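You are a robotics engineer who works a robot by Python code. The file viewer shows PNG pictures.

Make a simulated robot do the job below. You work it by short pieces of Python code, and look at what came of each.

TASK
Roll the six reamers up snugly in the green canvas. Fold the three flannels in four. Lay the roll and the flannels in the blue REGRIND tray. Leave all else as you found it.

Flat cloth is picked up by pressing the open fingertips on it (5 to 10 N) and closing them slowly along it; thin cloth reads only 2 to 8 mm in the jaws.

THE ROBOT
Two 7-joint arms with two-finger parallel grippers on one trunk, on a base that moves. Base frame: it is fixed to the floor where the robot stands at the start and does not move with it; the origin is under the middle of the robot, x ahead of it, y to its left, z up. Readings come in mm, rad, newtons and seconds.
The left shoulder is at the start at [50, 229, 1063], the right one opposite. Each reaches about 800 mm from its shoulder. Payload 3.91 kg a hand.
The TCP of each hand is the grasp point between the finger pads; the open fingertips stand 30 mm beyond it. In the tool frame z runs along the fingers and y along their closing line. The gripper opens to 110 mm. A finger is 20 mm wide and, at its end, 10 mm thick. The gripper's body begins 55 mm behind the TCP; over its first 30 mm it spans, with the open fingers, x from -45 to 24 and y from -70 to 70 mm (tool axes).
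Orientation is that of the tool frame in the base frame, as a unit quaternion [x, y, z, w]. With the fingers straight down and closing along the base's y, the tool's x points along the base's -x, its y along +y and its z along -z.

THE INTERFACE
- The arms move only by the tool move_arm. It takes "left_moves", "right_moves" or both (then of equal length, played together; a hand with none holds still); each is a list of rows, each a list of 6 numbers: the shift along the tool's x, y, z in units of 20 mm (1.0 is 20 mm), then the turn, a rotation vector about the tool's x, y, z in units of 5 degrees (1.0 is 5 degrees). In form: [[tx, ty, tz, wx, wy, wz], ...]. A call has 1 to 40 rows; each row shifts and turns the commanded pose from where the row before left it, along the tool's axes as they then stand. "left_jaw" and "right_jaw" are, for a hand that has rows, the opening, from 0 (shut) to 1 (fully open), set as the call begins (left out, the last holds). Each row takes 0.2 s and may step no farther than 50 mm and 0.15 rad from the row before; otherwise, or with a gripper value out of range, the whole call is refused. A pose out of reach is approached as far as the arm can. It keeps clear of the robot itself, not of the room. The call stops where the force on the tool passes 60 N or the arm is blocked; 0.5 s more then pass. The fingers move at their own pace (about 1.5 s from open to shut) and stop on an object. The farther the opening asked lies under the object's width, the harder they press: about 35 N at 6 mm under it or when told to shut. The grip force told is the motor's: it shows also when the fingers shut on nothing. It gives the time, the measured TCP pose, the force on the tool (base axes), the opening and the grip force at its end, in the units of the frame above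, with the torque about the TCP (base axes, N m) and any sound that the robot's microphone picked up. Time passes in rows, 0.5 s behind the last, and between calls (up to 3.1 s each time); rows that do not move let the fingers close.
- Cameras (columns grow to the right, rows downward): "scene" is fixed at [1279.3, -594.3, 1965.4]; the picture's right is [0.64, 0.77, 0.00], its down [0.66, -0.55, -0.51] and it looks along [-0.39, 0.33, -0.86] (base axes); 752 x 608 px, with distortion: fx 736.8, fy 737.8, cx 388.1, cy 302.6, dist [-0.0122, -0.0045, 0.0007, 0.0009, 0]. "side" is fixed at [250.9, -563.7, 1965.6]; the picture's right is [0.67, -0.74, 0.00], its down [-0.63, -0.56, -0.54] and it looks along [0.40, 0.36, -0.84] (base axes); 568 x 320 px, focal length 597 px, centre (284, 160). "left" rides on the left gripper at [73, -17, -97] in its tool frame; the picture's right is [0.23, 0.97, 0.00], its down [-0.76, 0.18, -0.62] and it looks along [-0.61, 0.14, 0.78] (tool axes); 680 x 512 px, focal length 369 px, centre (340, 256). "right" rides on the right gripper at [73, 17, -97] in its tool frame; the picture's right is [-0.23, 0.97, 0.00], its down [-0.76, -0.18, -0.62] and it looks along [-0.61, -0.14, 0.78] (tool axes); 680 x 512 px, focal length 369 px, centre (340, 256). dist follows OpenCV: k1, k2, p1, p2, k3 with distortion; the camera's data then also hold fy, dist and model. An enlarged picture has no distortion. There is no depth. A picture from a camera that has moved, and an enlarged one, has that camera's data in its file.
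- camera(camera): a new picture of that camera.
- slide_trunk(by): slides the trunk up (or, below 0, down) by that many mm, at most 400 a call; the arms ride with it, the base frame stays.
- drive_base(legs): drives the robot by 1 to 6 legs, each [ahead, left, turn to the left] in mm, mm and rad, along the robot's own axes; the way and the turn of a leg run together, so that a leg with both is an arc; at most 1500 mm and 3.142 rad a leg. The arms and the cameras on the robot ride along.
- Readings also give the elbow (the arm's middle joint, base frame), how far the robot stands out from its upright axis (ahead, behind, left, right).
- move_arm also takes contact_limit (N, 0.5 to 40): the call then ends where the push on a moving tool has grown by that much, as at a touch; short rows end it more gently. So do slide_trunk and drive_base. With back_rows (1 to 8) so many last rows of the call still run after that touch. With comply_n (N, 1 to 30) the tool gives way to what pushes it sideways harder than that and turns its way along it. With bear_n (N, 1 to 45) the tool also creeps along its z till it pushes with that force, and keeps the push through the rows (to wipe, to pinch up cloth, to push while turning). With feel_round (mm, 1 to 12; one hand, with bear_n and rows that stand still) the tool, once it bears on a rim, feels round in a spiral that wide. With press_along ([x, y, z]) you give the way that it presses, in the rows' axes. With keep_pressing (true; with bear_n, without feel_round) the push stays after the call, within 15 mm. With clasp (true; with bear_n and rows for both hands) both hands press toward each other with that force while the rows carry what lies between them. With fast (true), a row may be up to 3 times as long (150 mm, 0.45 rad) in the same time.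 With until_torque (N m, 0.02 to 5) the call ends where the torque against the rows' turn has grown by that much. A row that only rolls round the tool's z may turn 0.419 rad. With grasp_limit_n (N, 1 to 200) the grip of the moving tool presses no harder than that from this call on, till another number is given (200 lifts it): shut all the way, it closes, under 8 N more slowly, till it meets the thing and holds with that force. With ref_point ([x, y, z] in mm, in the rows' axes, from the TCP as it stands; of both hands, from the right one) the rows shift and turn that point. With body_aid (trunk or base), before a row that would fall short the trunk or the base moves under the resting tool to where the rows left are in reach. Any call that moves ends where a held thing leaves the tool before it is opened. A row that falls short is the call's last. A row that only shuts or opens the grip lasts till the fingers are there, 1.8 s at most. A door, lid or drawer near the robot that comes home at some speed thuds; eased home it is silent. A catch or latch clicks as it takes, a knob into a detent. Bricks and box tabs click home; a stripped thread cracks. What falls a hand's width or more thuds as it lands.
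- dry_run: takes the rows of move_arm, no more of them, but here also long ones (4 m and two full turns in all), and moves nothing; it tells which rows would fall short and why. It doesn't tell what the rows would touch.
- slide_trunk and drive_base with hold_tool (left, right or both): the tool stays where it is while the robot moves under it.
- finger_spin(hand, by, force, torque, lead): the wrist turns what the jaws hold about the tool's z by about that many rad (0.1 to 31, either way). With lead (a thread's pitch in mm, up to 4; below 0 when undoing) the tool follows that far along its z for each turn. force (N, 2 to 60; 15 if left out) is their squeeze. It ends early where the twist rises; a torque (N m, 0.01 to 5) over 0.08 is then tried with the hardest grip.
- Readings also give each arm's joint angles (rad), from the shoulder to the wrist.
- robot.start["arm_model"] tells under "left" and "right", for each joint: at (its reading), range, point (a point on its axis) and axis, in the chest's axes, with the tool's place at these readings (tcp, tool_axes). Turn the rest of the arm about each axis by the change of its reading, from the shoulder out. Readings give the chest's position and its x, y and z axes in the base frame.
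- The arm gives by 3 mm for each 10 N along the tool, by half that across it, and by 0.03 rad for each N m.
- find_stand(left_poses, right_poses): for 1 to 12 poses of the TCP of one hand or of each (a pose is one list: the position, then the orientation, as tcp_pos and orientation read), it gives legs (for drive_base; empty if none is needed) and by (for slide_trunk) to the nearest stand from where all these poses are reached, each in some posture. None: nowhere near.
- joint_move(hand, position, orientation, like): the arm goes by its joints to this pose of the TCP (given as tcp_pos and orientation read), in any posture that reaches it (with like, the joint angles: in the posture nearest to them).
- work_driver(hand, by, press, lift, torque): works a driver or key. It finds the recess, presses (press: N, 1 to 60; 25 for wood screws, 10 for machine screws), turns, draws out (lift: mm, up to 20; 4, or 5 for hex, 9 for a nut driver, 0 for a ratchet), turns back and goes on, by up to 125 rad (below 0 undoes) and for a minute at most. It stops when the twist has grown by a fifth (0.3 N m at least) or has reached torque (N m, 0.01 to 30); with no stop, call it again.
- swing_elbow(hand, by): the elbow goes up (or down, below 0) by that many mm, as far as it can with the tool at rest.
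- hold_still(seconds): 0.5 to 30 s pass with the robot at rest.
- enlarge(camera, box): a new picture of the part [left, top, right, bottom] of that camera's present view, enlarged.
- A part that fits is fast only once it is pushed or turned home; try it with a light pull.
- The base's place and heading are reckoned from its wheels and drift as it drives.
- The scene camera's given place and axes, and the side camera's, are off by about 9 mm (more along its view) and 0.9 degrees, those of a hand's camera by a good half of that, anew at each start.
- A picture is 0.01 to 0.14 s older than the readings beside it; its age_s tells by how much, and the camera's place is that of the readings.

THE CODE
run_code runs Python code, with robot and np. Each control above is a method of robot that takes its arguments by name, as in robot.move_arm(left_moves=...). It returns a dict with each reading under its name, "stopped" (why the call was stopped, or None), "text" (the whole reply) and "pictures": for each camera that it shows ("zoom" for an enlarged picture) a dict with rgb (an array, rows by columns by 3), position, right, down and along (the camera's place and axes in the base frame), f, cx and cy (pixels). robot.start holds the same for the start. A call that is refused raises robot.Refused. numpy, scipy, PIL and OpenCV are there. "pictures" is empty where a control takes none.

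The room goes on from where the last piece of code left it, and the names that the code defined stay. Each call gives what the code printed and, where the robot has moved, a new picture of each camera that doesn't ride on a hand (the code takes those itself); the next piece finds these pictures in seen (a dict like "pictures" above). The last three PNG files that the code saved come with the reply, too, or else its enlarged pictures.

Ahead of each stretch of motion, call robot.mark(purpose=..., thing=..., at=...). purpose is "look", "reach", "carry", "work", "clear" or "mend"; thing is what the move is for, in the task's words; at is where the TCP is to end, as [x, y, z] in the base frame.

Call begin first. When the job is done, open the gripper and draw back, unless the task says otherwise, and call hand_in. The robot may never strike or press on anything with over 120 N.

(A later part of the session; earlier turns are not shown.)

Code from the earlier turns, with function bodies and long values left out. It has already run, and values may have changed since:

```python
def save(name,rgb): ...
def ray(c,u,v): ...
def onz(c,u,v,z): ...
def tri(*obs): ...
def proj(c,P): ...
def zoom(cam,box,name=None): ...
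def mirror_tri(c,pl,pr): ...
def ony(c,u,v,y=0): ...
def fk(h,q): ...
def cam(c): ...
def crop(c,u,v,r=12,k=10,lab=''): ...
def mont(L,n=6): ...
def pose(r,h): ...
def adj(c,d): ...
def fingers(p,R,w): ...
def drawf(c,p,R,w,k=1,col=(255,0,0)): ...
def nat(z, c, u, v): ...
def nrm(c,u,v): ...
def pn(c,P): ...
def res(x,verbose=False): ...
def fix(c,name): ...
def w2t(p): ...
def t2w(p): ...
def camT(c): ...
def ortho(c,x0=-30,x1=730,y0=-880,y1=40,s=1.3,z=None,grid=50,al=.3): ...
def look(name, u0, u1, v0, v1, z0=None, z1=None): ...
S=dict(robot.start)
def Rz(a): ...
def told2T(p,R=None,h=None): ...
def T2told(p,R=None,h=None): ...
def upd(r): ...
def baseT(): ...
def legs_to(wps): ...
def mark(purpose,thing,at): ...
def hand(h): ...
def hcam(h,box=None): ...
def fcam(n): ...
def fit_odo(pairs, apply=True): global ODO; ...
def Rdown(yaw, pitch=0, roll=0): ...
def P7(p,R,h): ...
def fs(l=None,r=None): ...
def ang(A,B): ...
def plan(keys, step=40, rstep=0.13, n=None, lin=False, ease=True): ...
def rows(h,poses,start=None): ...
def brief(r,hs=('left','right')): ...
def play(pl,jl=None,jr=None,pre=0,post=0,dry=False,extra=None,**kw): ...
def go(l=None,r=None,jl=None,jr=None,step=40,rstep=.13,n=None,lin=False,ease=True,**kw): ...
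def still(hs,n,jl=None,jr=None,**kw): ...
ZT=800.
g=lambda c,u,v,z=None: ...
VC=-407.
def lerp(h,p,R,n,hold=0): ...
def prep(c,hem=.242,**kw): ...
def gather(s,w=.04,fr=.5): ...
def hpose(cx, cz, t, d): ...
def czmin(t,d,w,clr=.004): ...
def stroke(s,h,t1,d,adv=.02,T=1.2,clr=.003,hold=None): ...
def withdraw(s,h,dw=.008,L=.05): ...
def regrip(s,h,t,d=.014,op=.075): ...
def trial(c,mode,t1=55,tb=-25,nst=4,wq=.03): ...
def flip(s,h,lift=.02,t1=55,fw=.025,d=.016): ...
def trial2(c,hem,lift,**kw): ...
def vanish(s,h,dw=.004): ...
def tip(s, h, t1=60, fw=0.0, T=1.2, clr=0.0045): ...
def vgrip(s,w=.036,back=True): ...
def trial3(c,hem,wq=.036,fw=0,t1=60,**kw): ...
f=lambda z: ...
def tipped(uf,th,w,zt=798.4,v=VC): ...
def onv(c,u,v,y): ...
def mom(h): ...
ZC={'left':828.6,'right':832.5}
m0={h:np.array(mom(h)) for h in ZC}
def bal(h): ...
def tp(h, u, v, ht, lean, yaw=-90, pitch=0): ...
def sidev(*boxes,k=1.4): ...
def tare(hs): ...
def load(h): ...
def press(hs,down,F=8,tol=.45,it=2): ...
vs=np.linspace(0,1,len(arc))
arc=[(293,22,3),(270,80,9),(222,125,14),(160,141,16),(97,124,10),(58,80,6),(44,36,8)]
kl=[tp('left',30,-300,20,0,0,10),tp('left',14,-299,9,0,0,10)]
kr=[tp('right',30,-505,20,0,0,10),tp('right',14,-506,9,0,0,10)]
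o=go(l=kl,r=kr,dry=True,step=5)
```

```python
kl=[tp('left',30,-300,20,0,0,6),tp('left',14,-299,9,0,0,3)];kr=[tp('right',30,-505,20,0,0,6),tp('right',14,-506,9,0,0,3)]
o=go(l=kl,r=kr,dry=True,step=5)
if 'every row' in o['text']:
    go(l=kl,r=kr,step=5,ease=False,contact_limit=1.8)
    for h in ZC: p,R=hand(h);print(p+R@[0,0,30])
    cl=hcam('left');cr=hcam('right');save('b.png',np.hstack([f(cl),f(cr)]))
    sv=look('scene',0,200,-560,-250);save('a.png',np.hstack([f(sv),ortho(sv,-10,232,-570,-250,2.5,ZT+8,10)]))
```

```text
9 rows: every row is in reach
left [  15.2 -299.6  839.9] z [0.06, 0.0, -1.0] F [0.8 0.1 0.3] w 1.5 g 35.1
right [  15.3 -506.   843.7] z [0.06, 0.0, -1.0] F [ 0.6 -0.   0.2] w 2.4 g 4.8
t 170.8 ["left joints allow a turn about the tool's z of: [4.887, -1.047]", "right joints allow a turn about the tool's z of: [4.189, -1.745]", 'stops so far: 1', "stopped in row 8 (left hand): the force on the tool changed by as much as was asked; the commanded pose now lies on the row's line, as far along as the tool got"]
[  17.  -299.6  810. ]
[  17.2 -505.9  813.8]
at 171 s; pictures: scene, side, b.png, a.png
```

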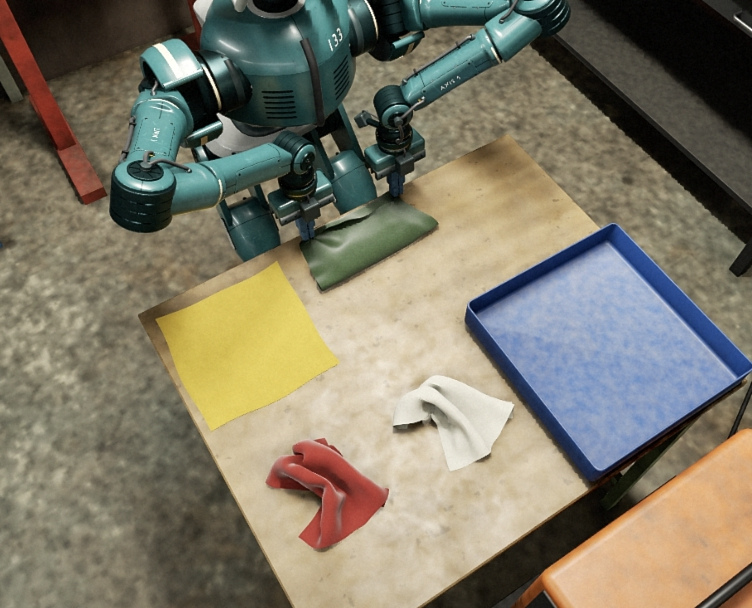

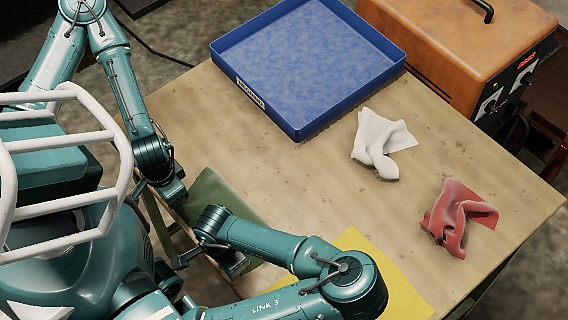

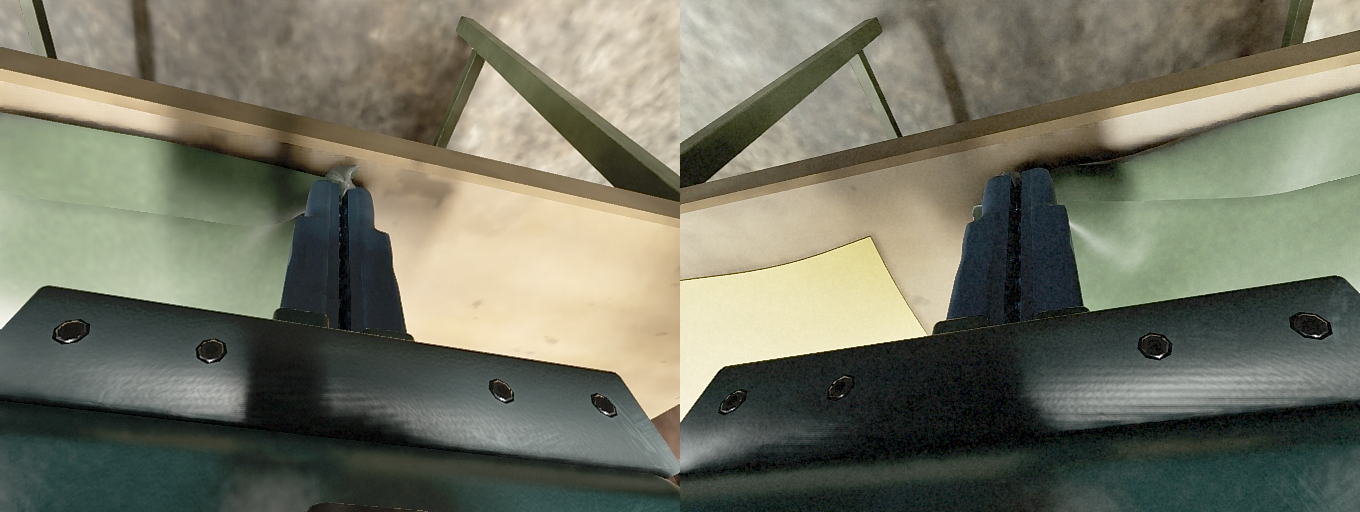

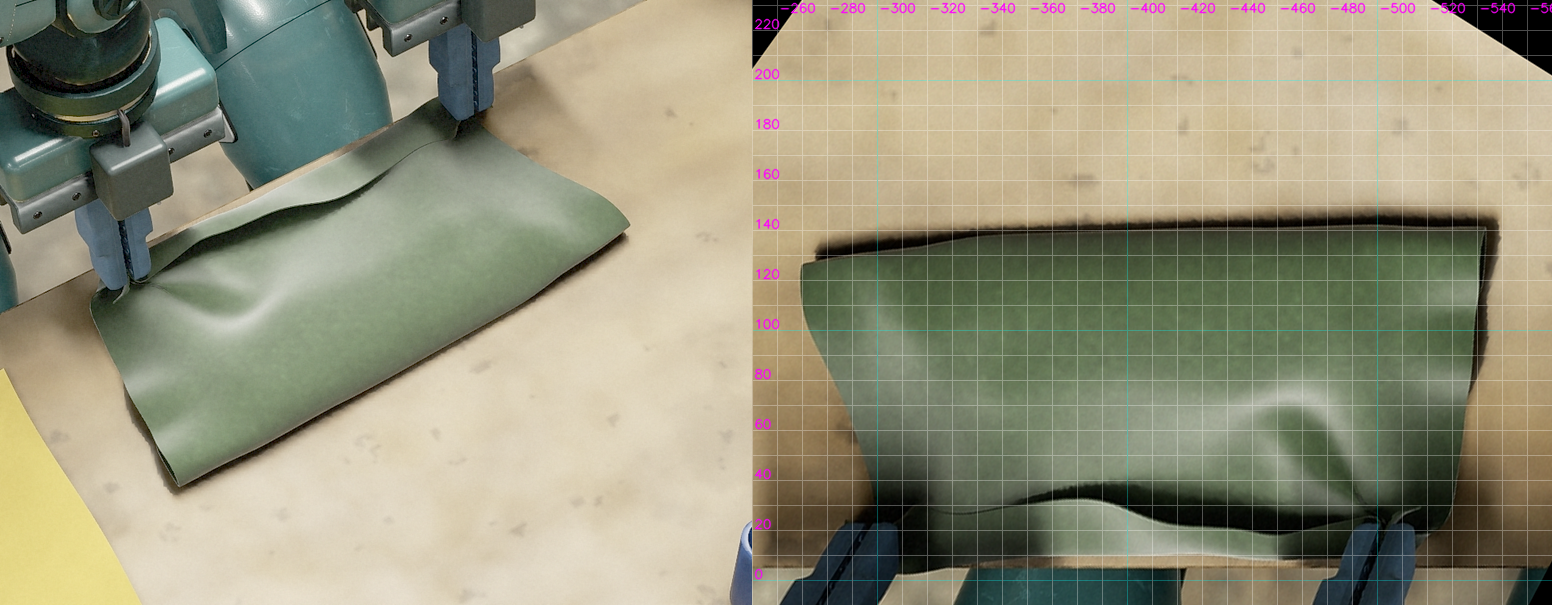

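```python
mark('clear','green canvas',(20,VC,870))
still(['left','right'],2,jl=24,jr=24)
kl=[tp('left',14,-299,36,0,0,0),tp('left',70,-350,62,0,-50),tp('left',108,VC,58,0,-90)]
kr=[tp('right',14,-508,36,0,0,0),tp('right',50,-600,70,0,0),tp('right',80,-680,85,0,0)]
o=go(l=kl,r=kr,dry=True)
if 'every row' in o['text']:
    mark('reach','roll',kl[-1][0])
    P=plan({'left':kl,'right':kr})
    play(P)
    cl=hcam('left');save('b.png',np.hstack([f(cl),ortho(cl,0,170,-520,-290,3.013,ZT+10,10)[:512]]))
    sv=look('scene',0,200,-560,-250);save('a.png',np.hstack([f(sv),ortho(sv,-10,232,-570,-250,2.5,ZT+8,10)]))
    save('c.png',sidev([175,160,300,270]))
```

```text
left [  15.2 -299.6  840.1] z [0.06, 0.0, -1.0] F [0.5 0.4 0.4] w 23.4 g 0.1
right [  16.  -506.9  843.7] z [0.06, 0.0, -1.0] F [ 0.3  0.2 -0.1] w 24.3 g 0.1
t 171.7 ["left joints allow a turn about the tool's z of: [4.887, -1.047]", "right joints allow a turn about the tool's z of: [4.189, -1.745]", 'stops so far: 1']
15 rows: every row is in reach
left [ 108.7 -406.9  886.5] z [0.0, 0.01, -1.0] F [0.4 0.1 0.1] w 23.4 g 0.0
right [  78.8 -679.9  917.6] z [0.0, 0.01, -1.0] F [-0.1  0.2 -0.1] w 24.3 g 0.1
t 175.2 ["left joints allow a turn about the tool's z of: [2.967, -3.665]", "right joints allow a turn about the tool's z of: [5.061, -0.873]", 'stops so far: 1']
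at 175 s; pictures: scene, side, b.png, a.png, c.png
```

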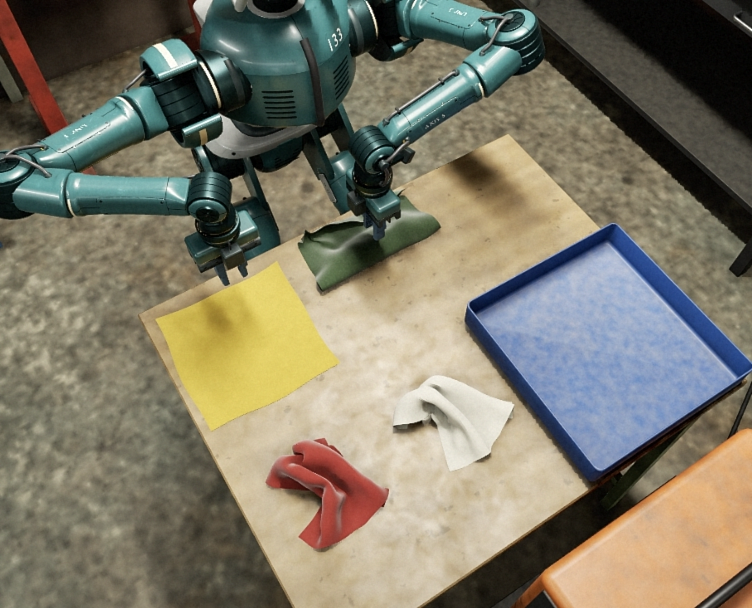

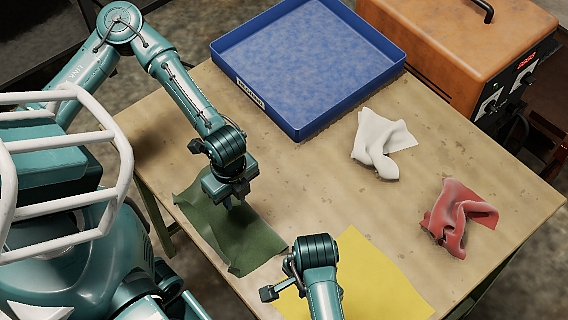

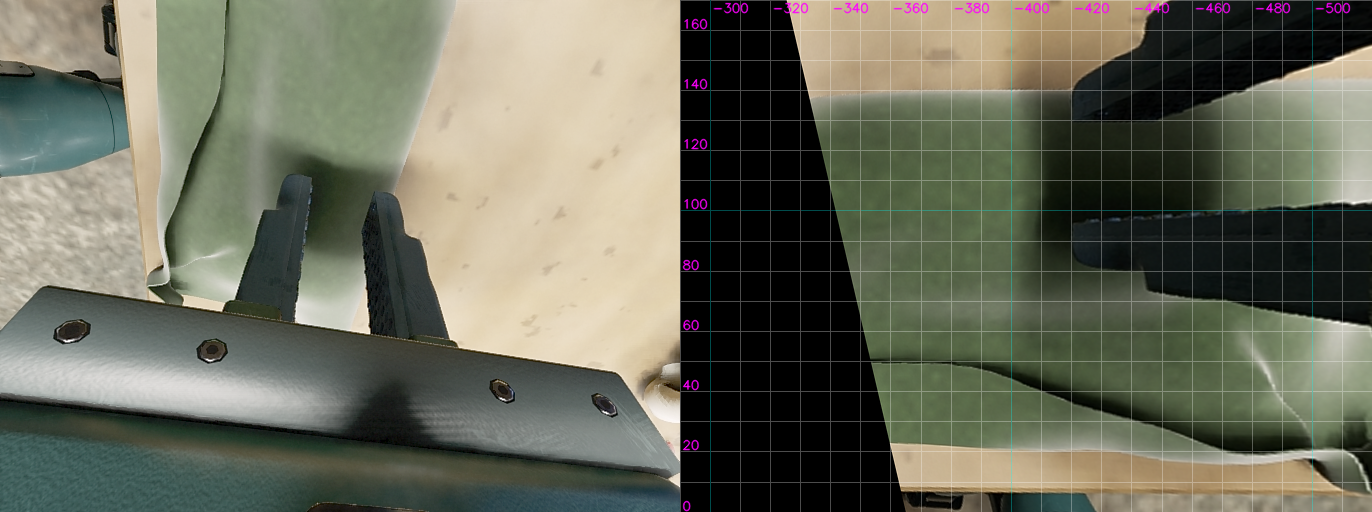

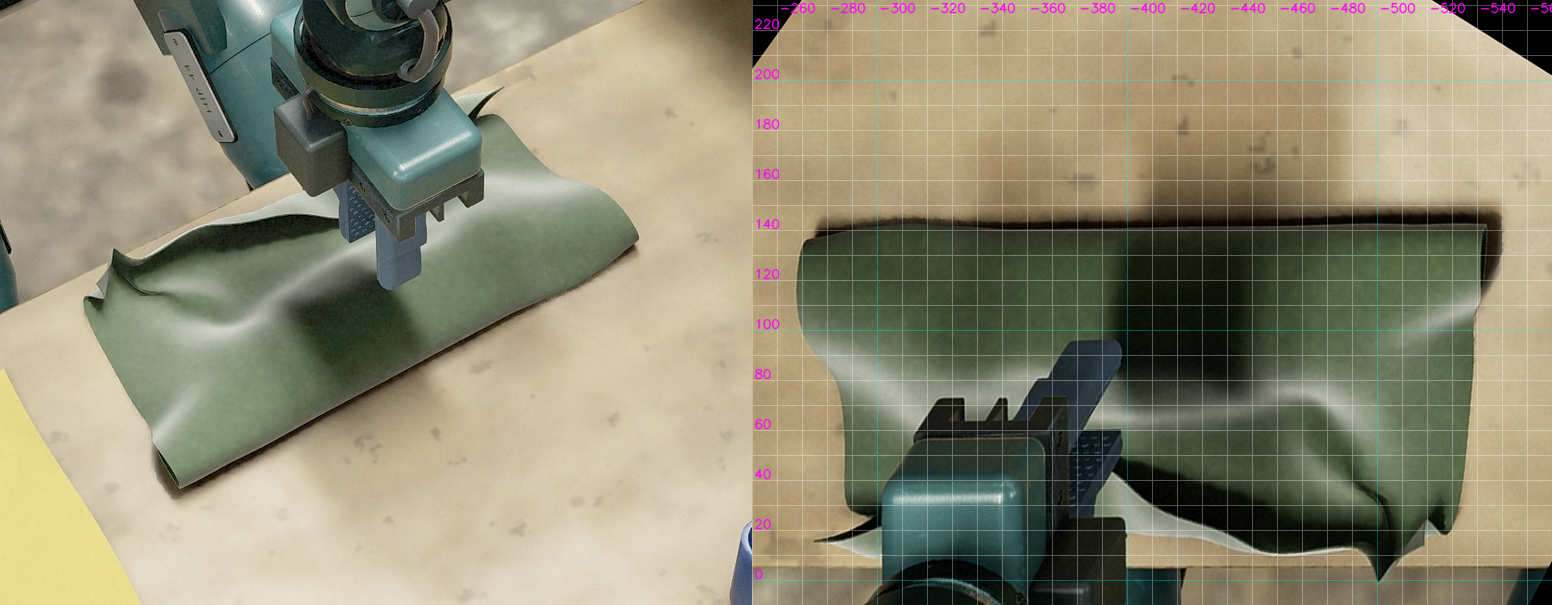

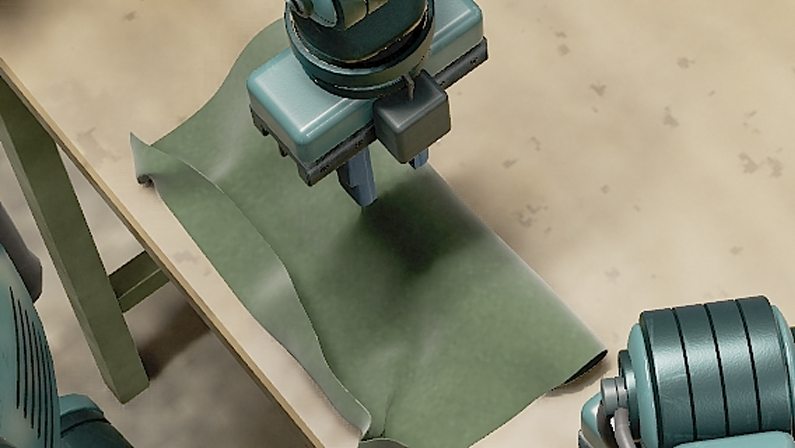

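```python
k=[tp('left',70,-400,40,0),tp('left',57,-400,9,0),tp('left',50,-400,5,0),tp('left',12,-400,4,0)]
o=go(l=k,dry=True,step=[25,20,10,10])
if 'every row' in o['text']:
    mark('work','green canvas',k[-1][0])
    go(l=k,jl=0,step=[20,16,8,10])
    sv=look('scene',0,200,-560,-250);save('a.png',np.hstack([f(sv),ortho(sv,-10,232,-570,-250,2.5,ZT+8,10)]))
    save('c.png',sidev([175,160,300,270]))
```

```text
10 rows: every row is in reach
left [  11.8 -400.7  832.8] z [0.0, -0.0, -1.0] F [0.8 0.1 0.2] w 0.0 g 27.3
t 177.8 ["left joints allow a turn about the tool's z of: [3.316, -2.618]", 'stops so far: 1']
at 178 s; pictures: scene, side, a.png, c.png
```

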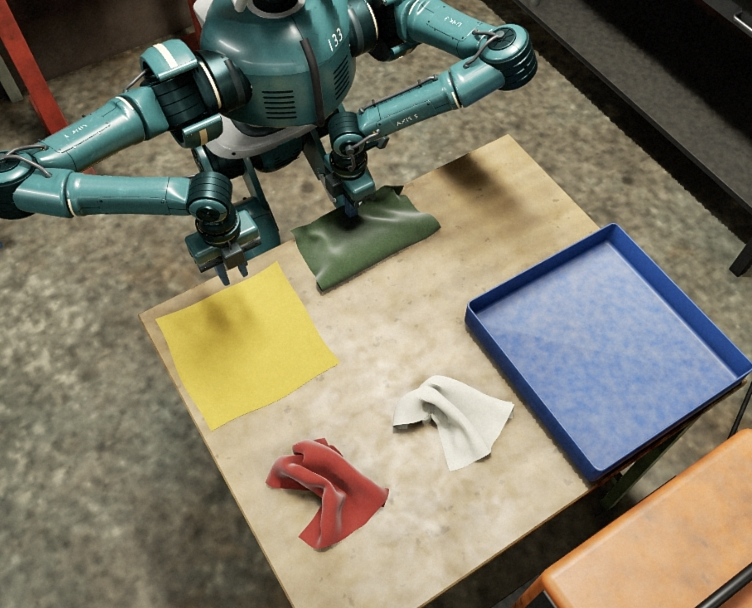

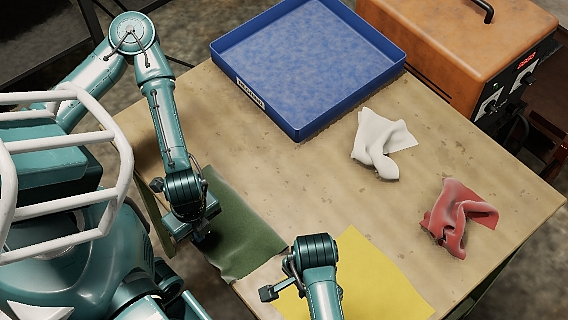

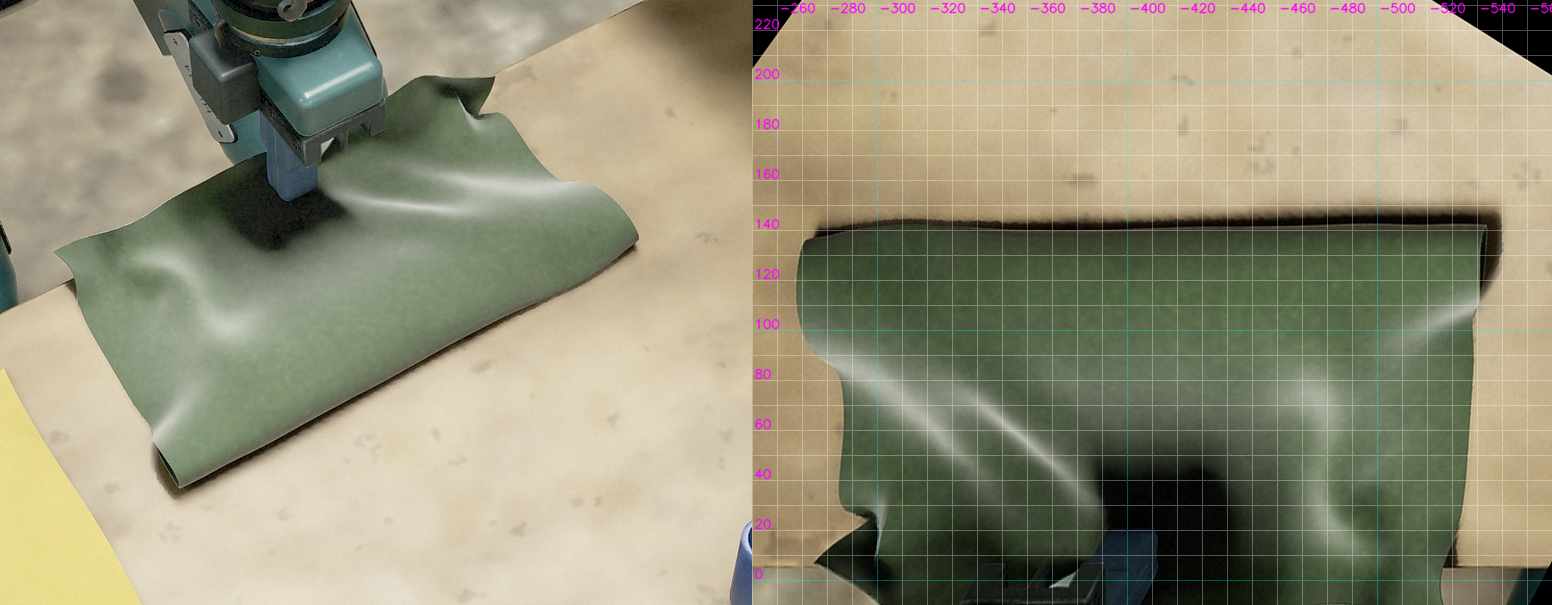

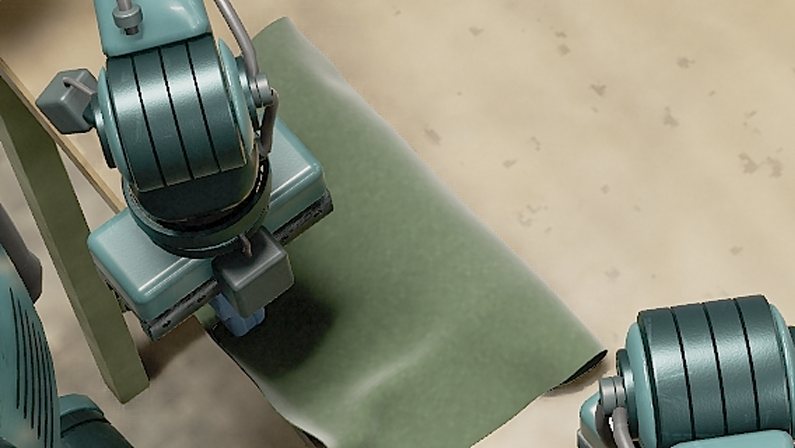

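```python
mark('reach','roll',(106,VC,831))
go(l=[tp('left',14,-401,22,0),tp('left',50,-404,48,0)],step=25,ease=False)
go(l=[tp('left',104,VC,46,0),tp('left',106,VC,14,0)],jl=88,step=[12,14])
go(l=[tp('left',106,VC,3,0)],step=5,ease=False,contact_limit=5)
tare(['left'])
cl=hcam('left');a=f(cl)
still(['left'],5,jl=24)
cl=hcam('left');save('b.png',np.hstack([a,f(cl)]))
sv=look('scene',0,200,-560,-250);save('a.png',f(sv));save('c.png',sidev([175,160,300,270]))
```

```text
left [  50.8 -403.6  875.9] z [-0.01, -0.0, -1.0] F [0.2 0.1 0. ] w 0.0 g 27.4
t 178.9 ["left joints allow a turn about the tool's z of: [3.142, -3.491]", 'stops so far: 1']
left [ 105.4 -407.   843.4] z [0.0, 0.0, -1.0] F [ 0.5 -0.1  0.1] w 88.2 g 0.0
t 181.0 ["left joints allow a turn about the tool's z of: [2.967, -3.665]", 'stops so far: 1']
left [ 106.  -407.3  831.6] z [0.0, 0.0, -1.0] F [ 0.4 -0.2  0.3] w 88.2 g 0.1
t 182.0 ["left joints allow a turn about the tool's z of: [2.967, -2.967]", 'stops so far: 1']
left [ 106.2 -406.7  832.1] z [0.0, 0.0, -1.0] F [0.5 0.5 2.7] w 39.0 g 35.1
t 184.0 ["left joints allow a turn about the tool's z of: [2.967, -2.967]", 'stops so far: 1']
at 184 s; pictures: scene, side, b.png, a.png, c.png
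```

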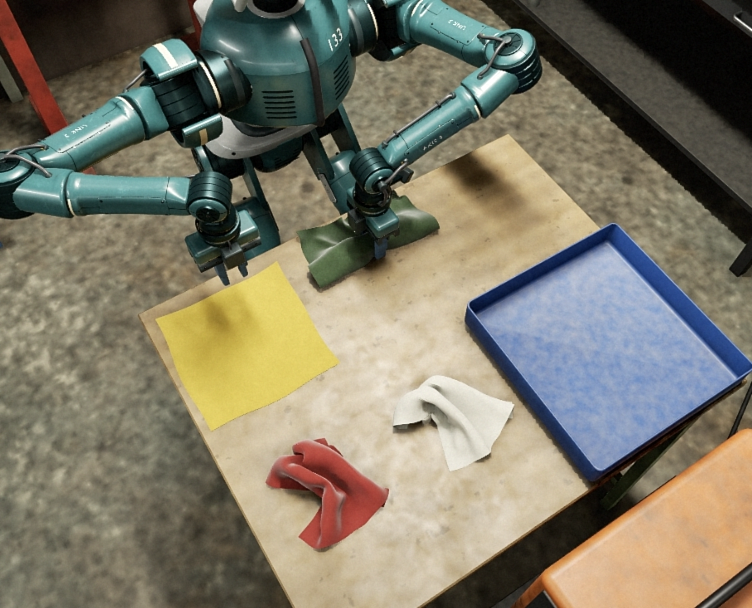

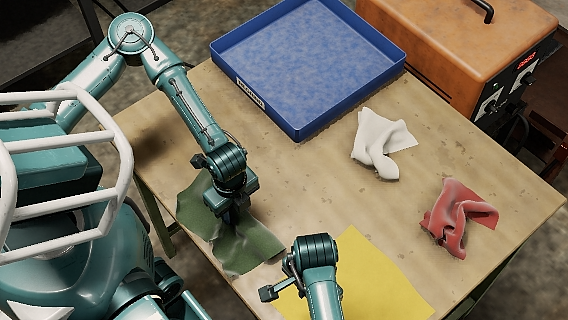

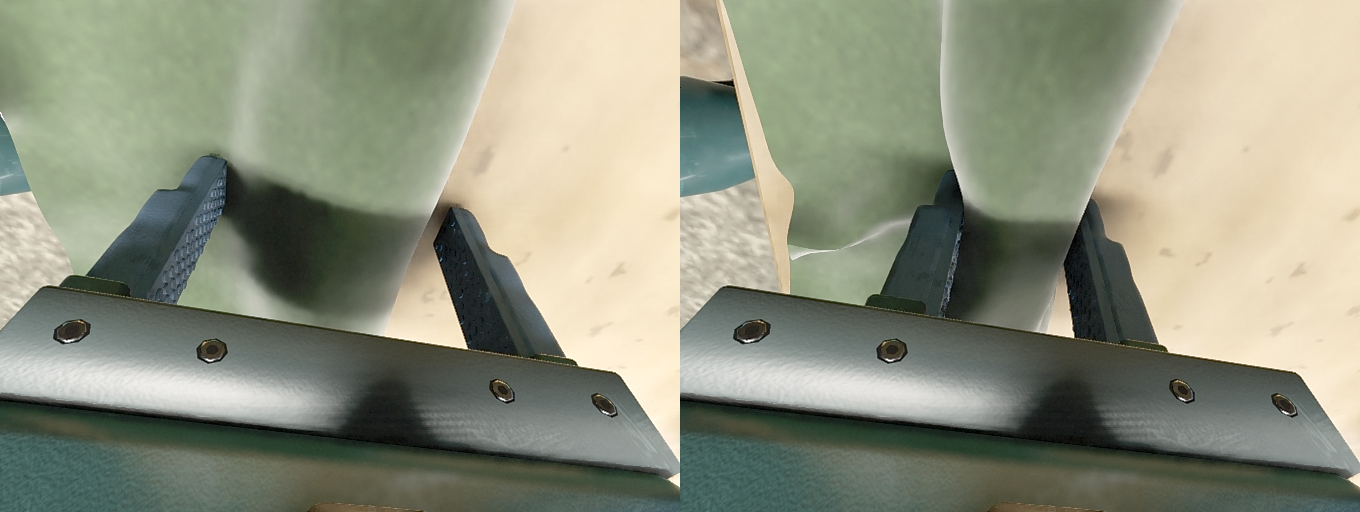

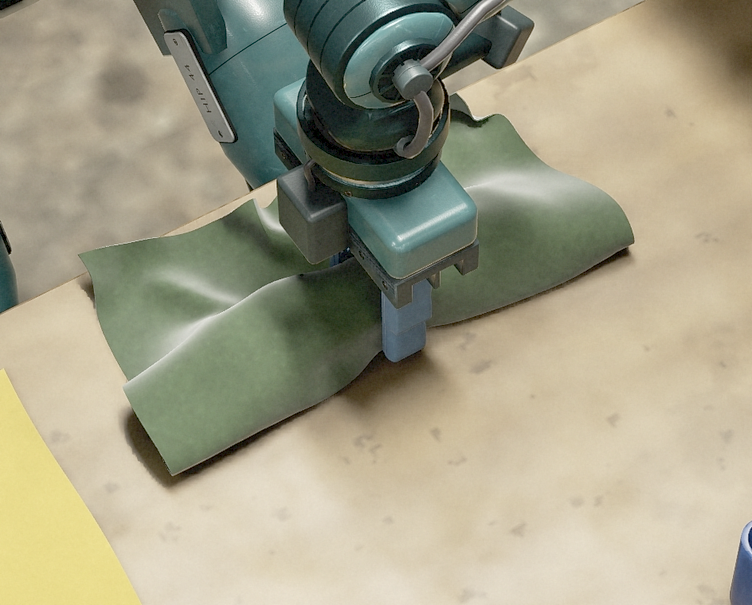

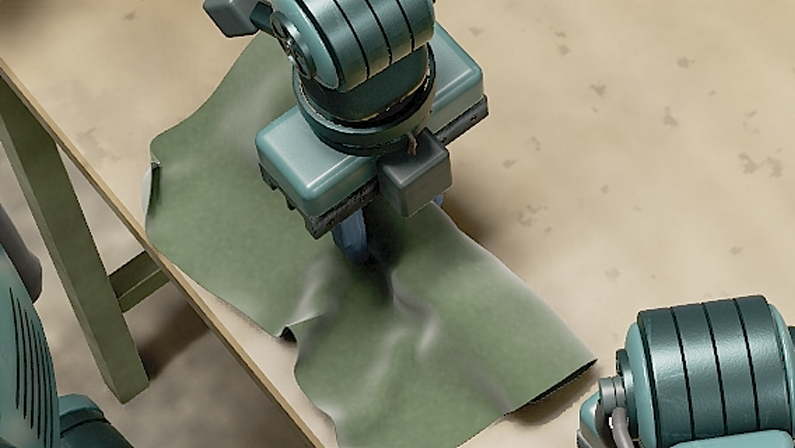

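```python
mark('work','roll',(110,VC,850))
go(l=[tp('left',108,VC,22,0)],step=5,post=2)
print('moment',(np.array(mom('left'))-m0['left']).round(3).tolist(),load('left'))
cl=hcam('left');save('b.png',f(cl))
sv=look('scene',0,200,-560,-250);save('a.png',f(sv));save('c.png',sidev([175,160,300,270]))
```

```text
left [ 108.2 -406.9  849.9] z [0.0, -0.0, -1.0] F [ 0.4  0.  -8.4] w 39.0 g 34.5
t 185.6 ["left joints allow a turn about the tool's z of: [2.967, -3.665]", 'stops so far: 1']
moment [0.015, -0.042, 0.01] (np.float64(0.01427444305321647), np.float64(-8.698741894319124))
at 186 s; pictures: scene, side, b.png, a.png, c.png
```

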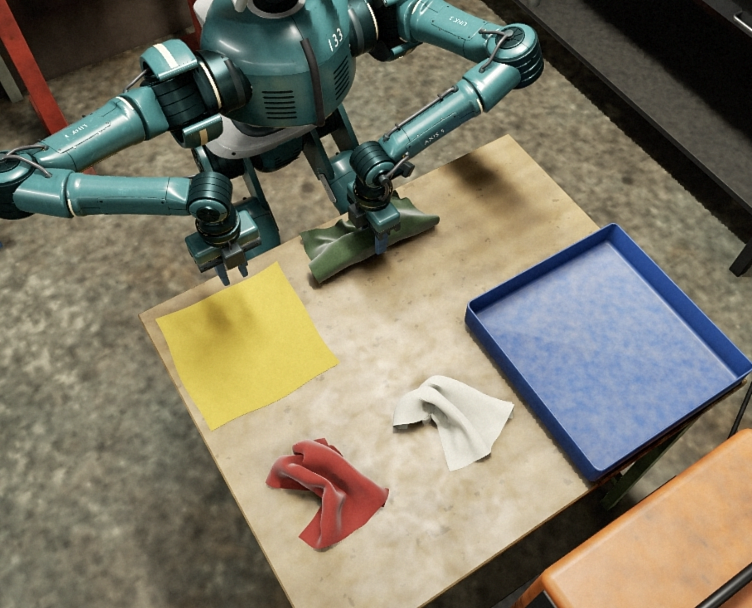

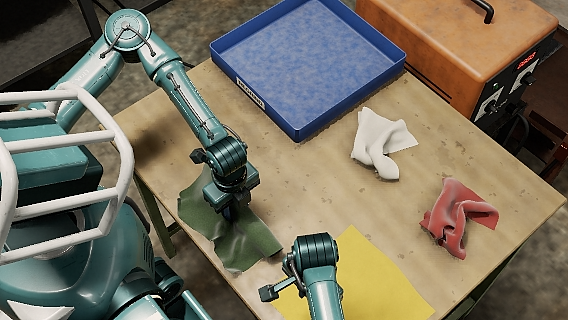

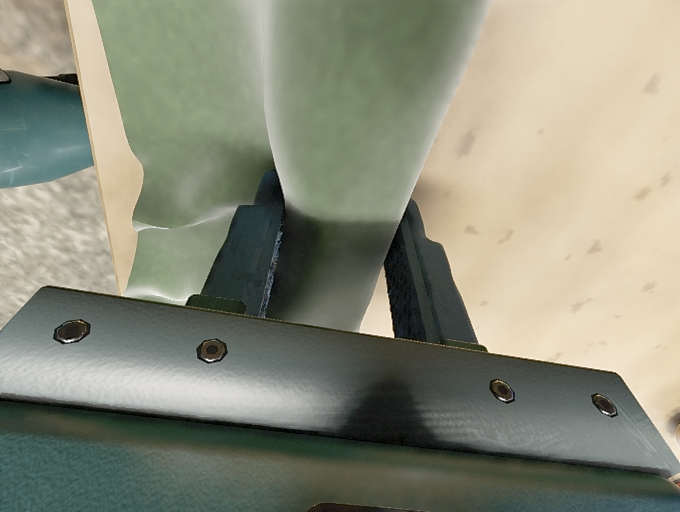

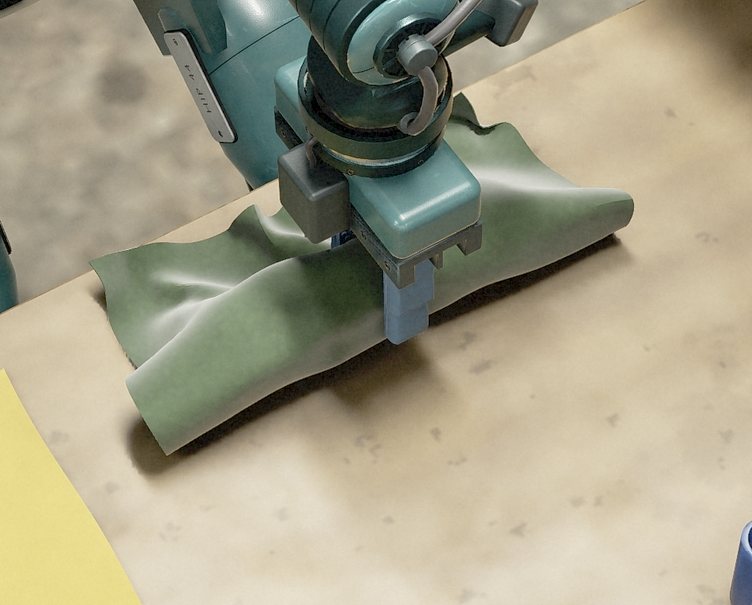

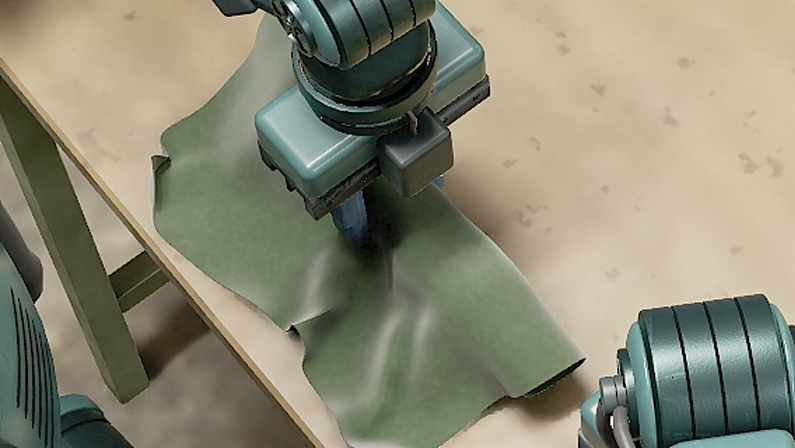

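```python
VQ=-160.
k=[tp('left',118,-402,60,0),tp('left',185,-290,100,-6),tp('left',240,VQ,104,-14)]
o=go(l=k,dry=True,step=22)
if 'every row' in o['text']:
    mark('work','roll',k[-1][0])
    go(l=k,step=[14,22,22],post=1)
    print('moment',(np.array(mom('left'))-m0['left']).round(3).tolist())
    sv=look('scene',150,300,-310,-10,ZT,ZT+140);save('a.png',f(sv));save('c.png',sidev([130,50,300,190]))
```

```text
17 rows: every row is in reach
left [ 231.3 -159.8  931.9] z [0.25, 0.01, -0.97] F [ 0.3  0.  -8. ] w 38.7 g 33.7
t 189.9 ["left joints allow a turn about the tool's z of: [2.269, -3.665]", 'stops so far: 1']
moment [0.045, -0.043, -0.004]
at 191 s; pictures: scene, side, a.png, c.png
```

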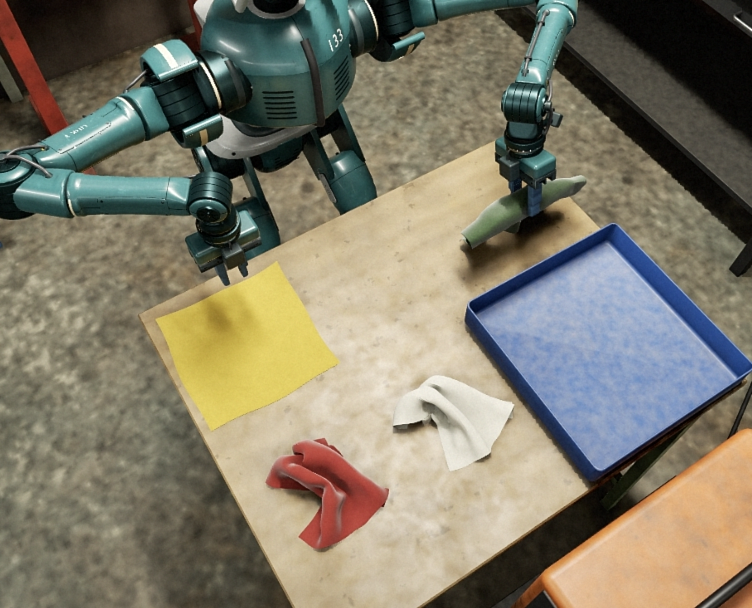

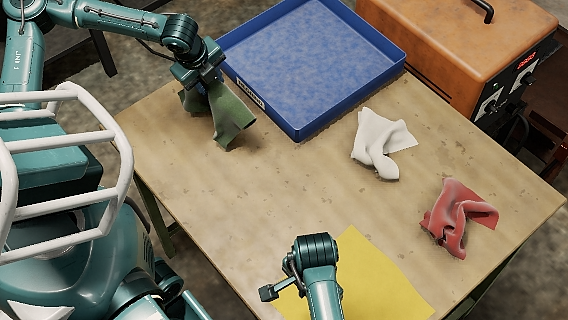

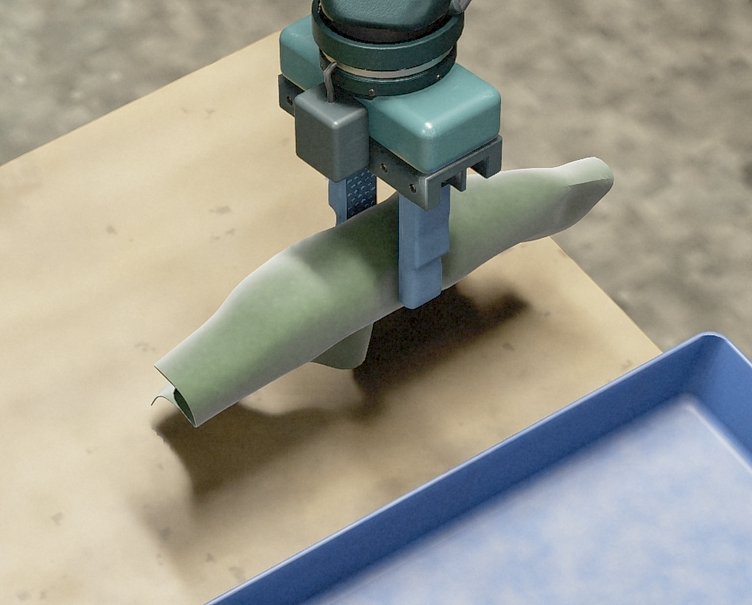

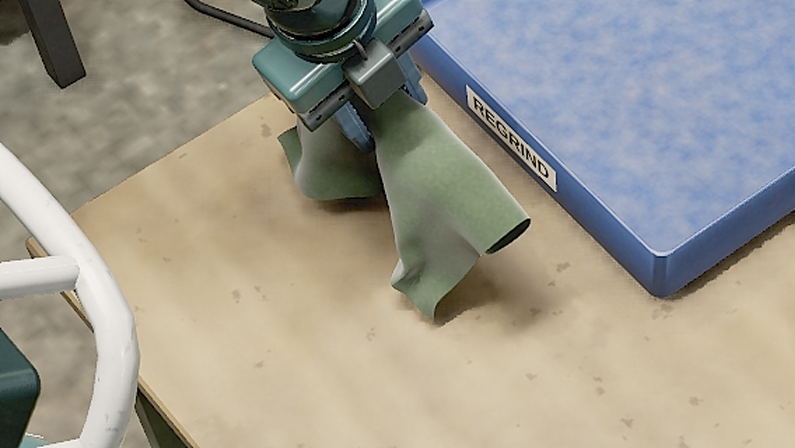

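```python
print(hand('left'), hand('right'))
save('a.png',f(fcam('scene')))
save('b.png',f(hcam('left')))
save('c.png',f(fcam('side')))
```

```text
(array([ 231.3, -159.8,  931.9]), array([[-0. ,  1. ,  0.2],
       [ 1. ,  0. ,  0. ],
       [ 0. ,  0.2, -1. ]])) (array([  79. , -679.5,  917.4]), array([[-1.,  0.,  0.],
       [ 0.,  1.,  0.],
       [-0.,  0., -1.]]))
at 191 s; pictures: a.png, b.png, c.png
```

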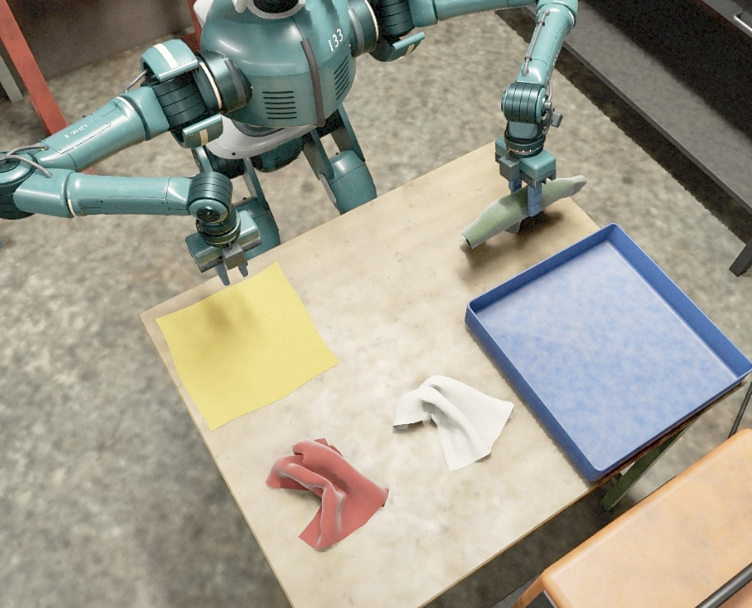

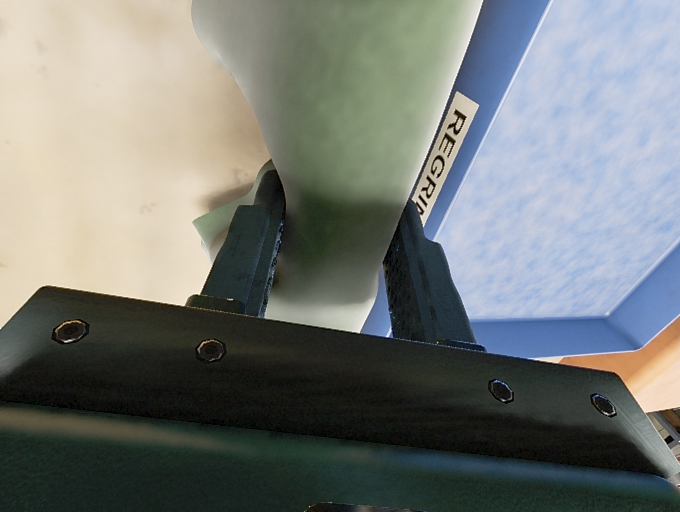

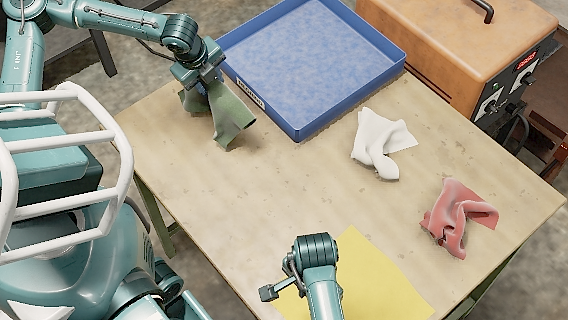

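```python
save('a.png',f(zoom('side',[150,40,290,170])))
save('b.png',f(zoom('scene',[440,140,610,290])))
```

```text
at 191 s; pictures: a.png, b.png
```

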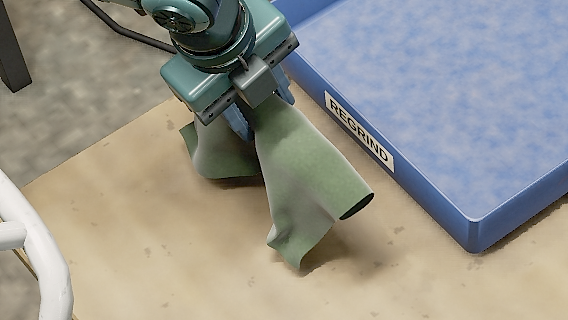

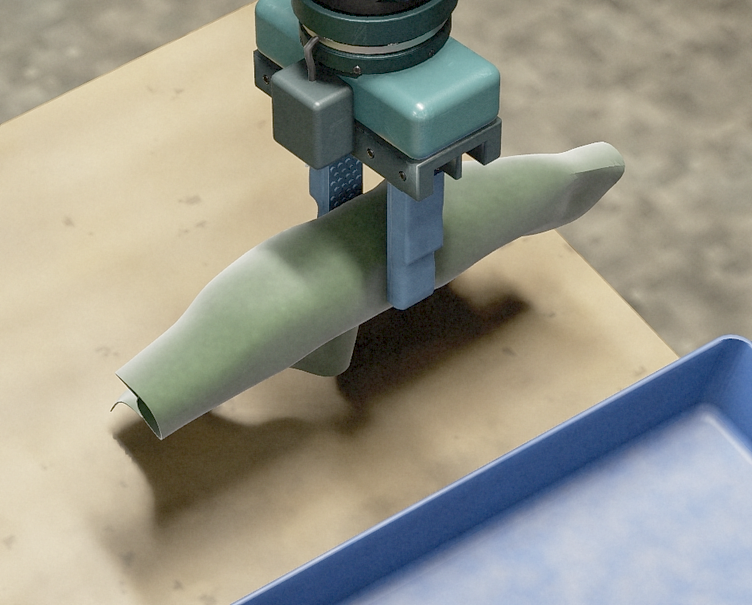

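```python
K=[tp('left',218,VQ,66,-14),tp('left',185,VQ,38,-12),tp('left',150,VQ,22,-6)]
o=go(l=K,step=14,dry=True)
if 'every row' in o['text']:
    mark('work','green canvas roll',K[-1][0])
    go(l=K,step=14)
save('a.png',f(zoom('side',[120,50,280,190])))
save('b.png',f(zoom('scene',[420,130,610,290])))
save('c.png',f(hcam('left')))
```

```text
10 rows: every row is in reach
left [ 193.7 -160.7  877.7] z [0.23, -0.0, -0.97] F [0.4 0.  0.3] w 24.0 g 0.0
t 191.9 ["left joints allow a turn about the tool's z of: [2.443, -3.491]", 'stops so far: 1', 'stopped in row 6 (left hand): the held thing left the tool; the commanded pose is now the measured one']
at 192 s; pictures: scene, side, a.png, b.png, c.png
```

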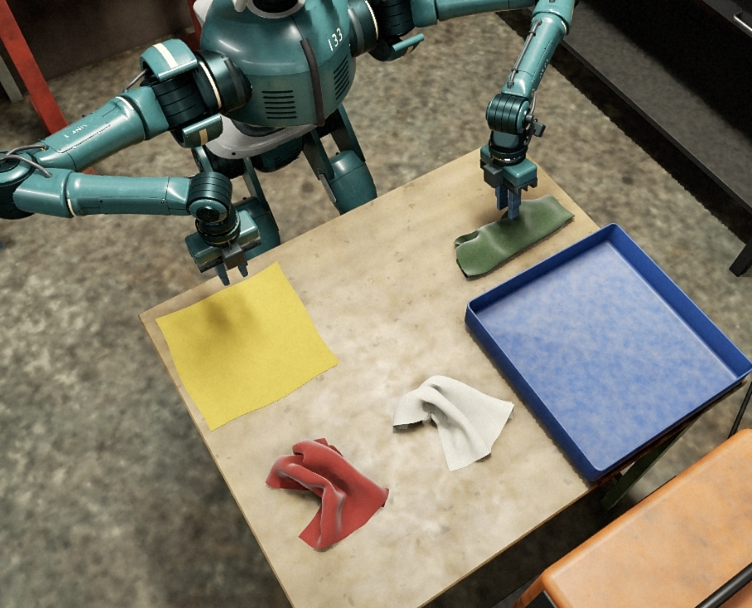

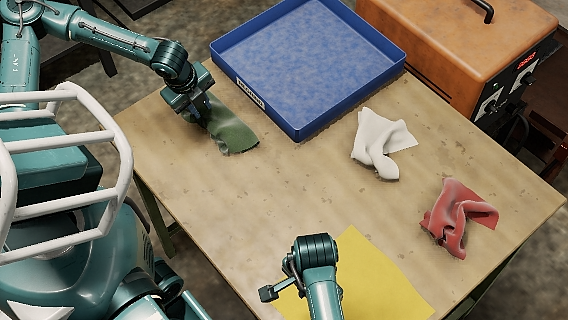

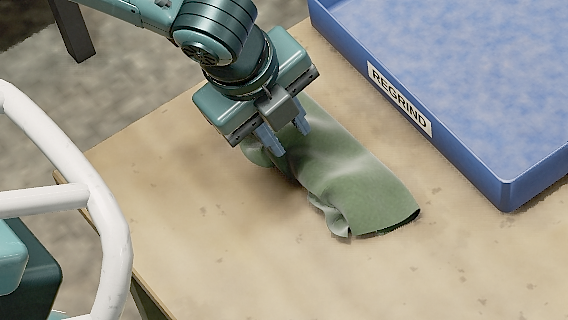

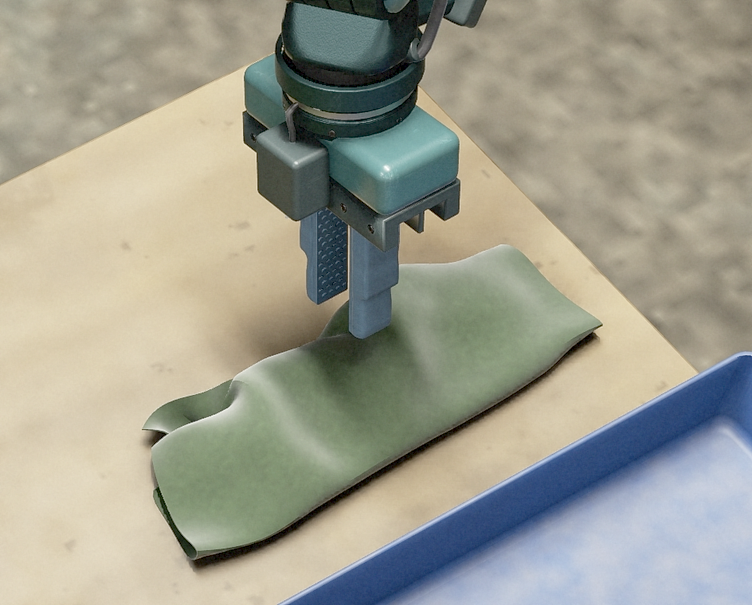

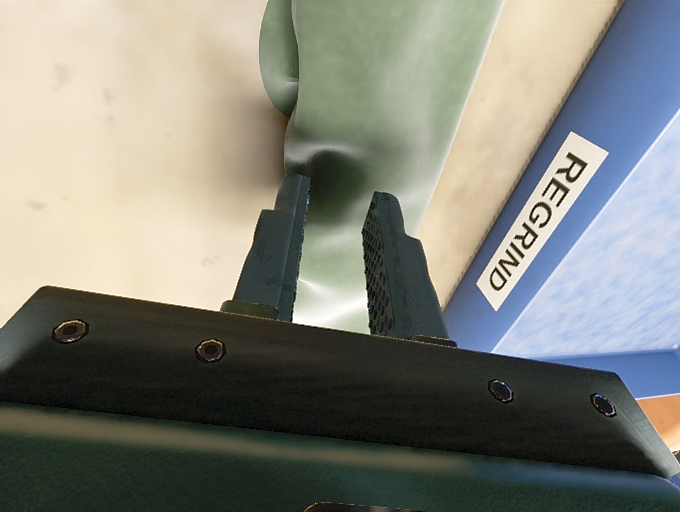

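```python
print(S['text'])
c1=look('scene',130,330,-340,10);c2=look('side',130,330,-340,10)
save('a.png',np.vstack([f({'rgb':ortho(c1,110,340,-360,30,2.6,ZT+8)}),f({'rgb':ortho(c2,110,340,-360,30,2.6,ZT+8)})]))
save('b.png',sidev([190,100,270,165],[165,75,225,130]))
save('c.png',np.vstack([f(zoom('scene',[445,215,515,285])),f(zoom('scene',[515,180,585,245]))]))
```

```text
time_s: 191.9
left_tcp_pos: [713.3, 174.8, 877.7]
left_orientation: [0.742, 0.661, 0.075, 0.086]
left_wrist_force: [0.4, 0.0, 0.3]
left_moment: [0.01, 0.07, 0.0]
left_gripper_width: 24.0
left_grip_force: 0.0
left_joint angles: [1.943, 1.0, -2.014, 2.061, 1.491, -1.244, -0.532]
left_elbow: [519.2, 434.1, 1120.9]
right_tcp_pos: [542.8, -328.6, 917.3]
right_orientation: [0.055, 0.998, 0.002, 0.001]
right_wrist_force: [0.1, -0.2, 0.1]
right_moment: [0.02, 0.02, 0.01]
right_gripper_width: 24.3
right_grip_force: 0.1
right_joint angles: [2.178, 1.279, -2.054, 2.334, -1.381, 1.527, -2.119]
right_elbow: [344.1, -554.8, 1115.1]
left joints allow a turn about the tool's z of: [2.443, -3.491]
trunk travel left (down, up): [-282.0, 221.0]
robot x, y, heading: [249.4, -24.1, -0.098]
stands out: [480.0, 300.0, 550.0, 590.0]
chest position: [251.4, -22.9, 1062.5]
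chest axes: [[0.9954, -0.0956, -0.0001], [0.0956, 0.9954, -0.0001], [0.0001, 0.0, 1.0]]
stops so far: 1
stopped in row 6 (left hand): the held thing left the tool; the commanded pose is now the measured one
at 192 s; pictures: a.png, b.png, c.png
```

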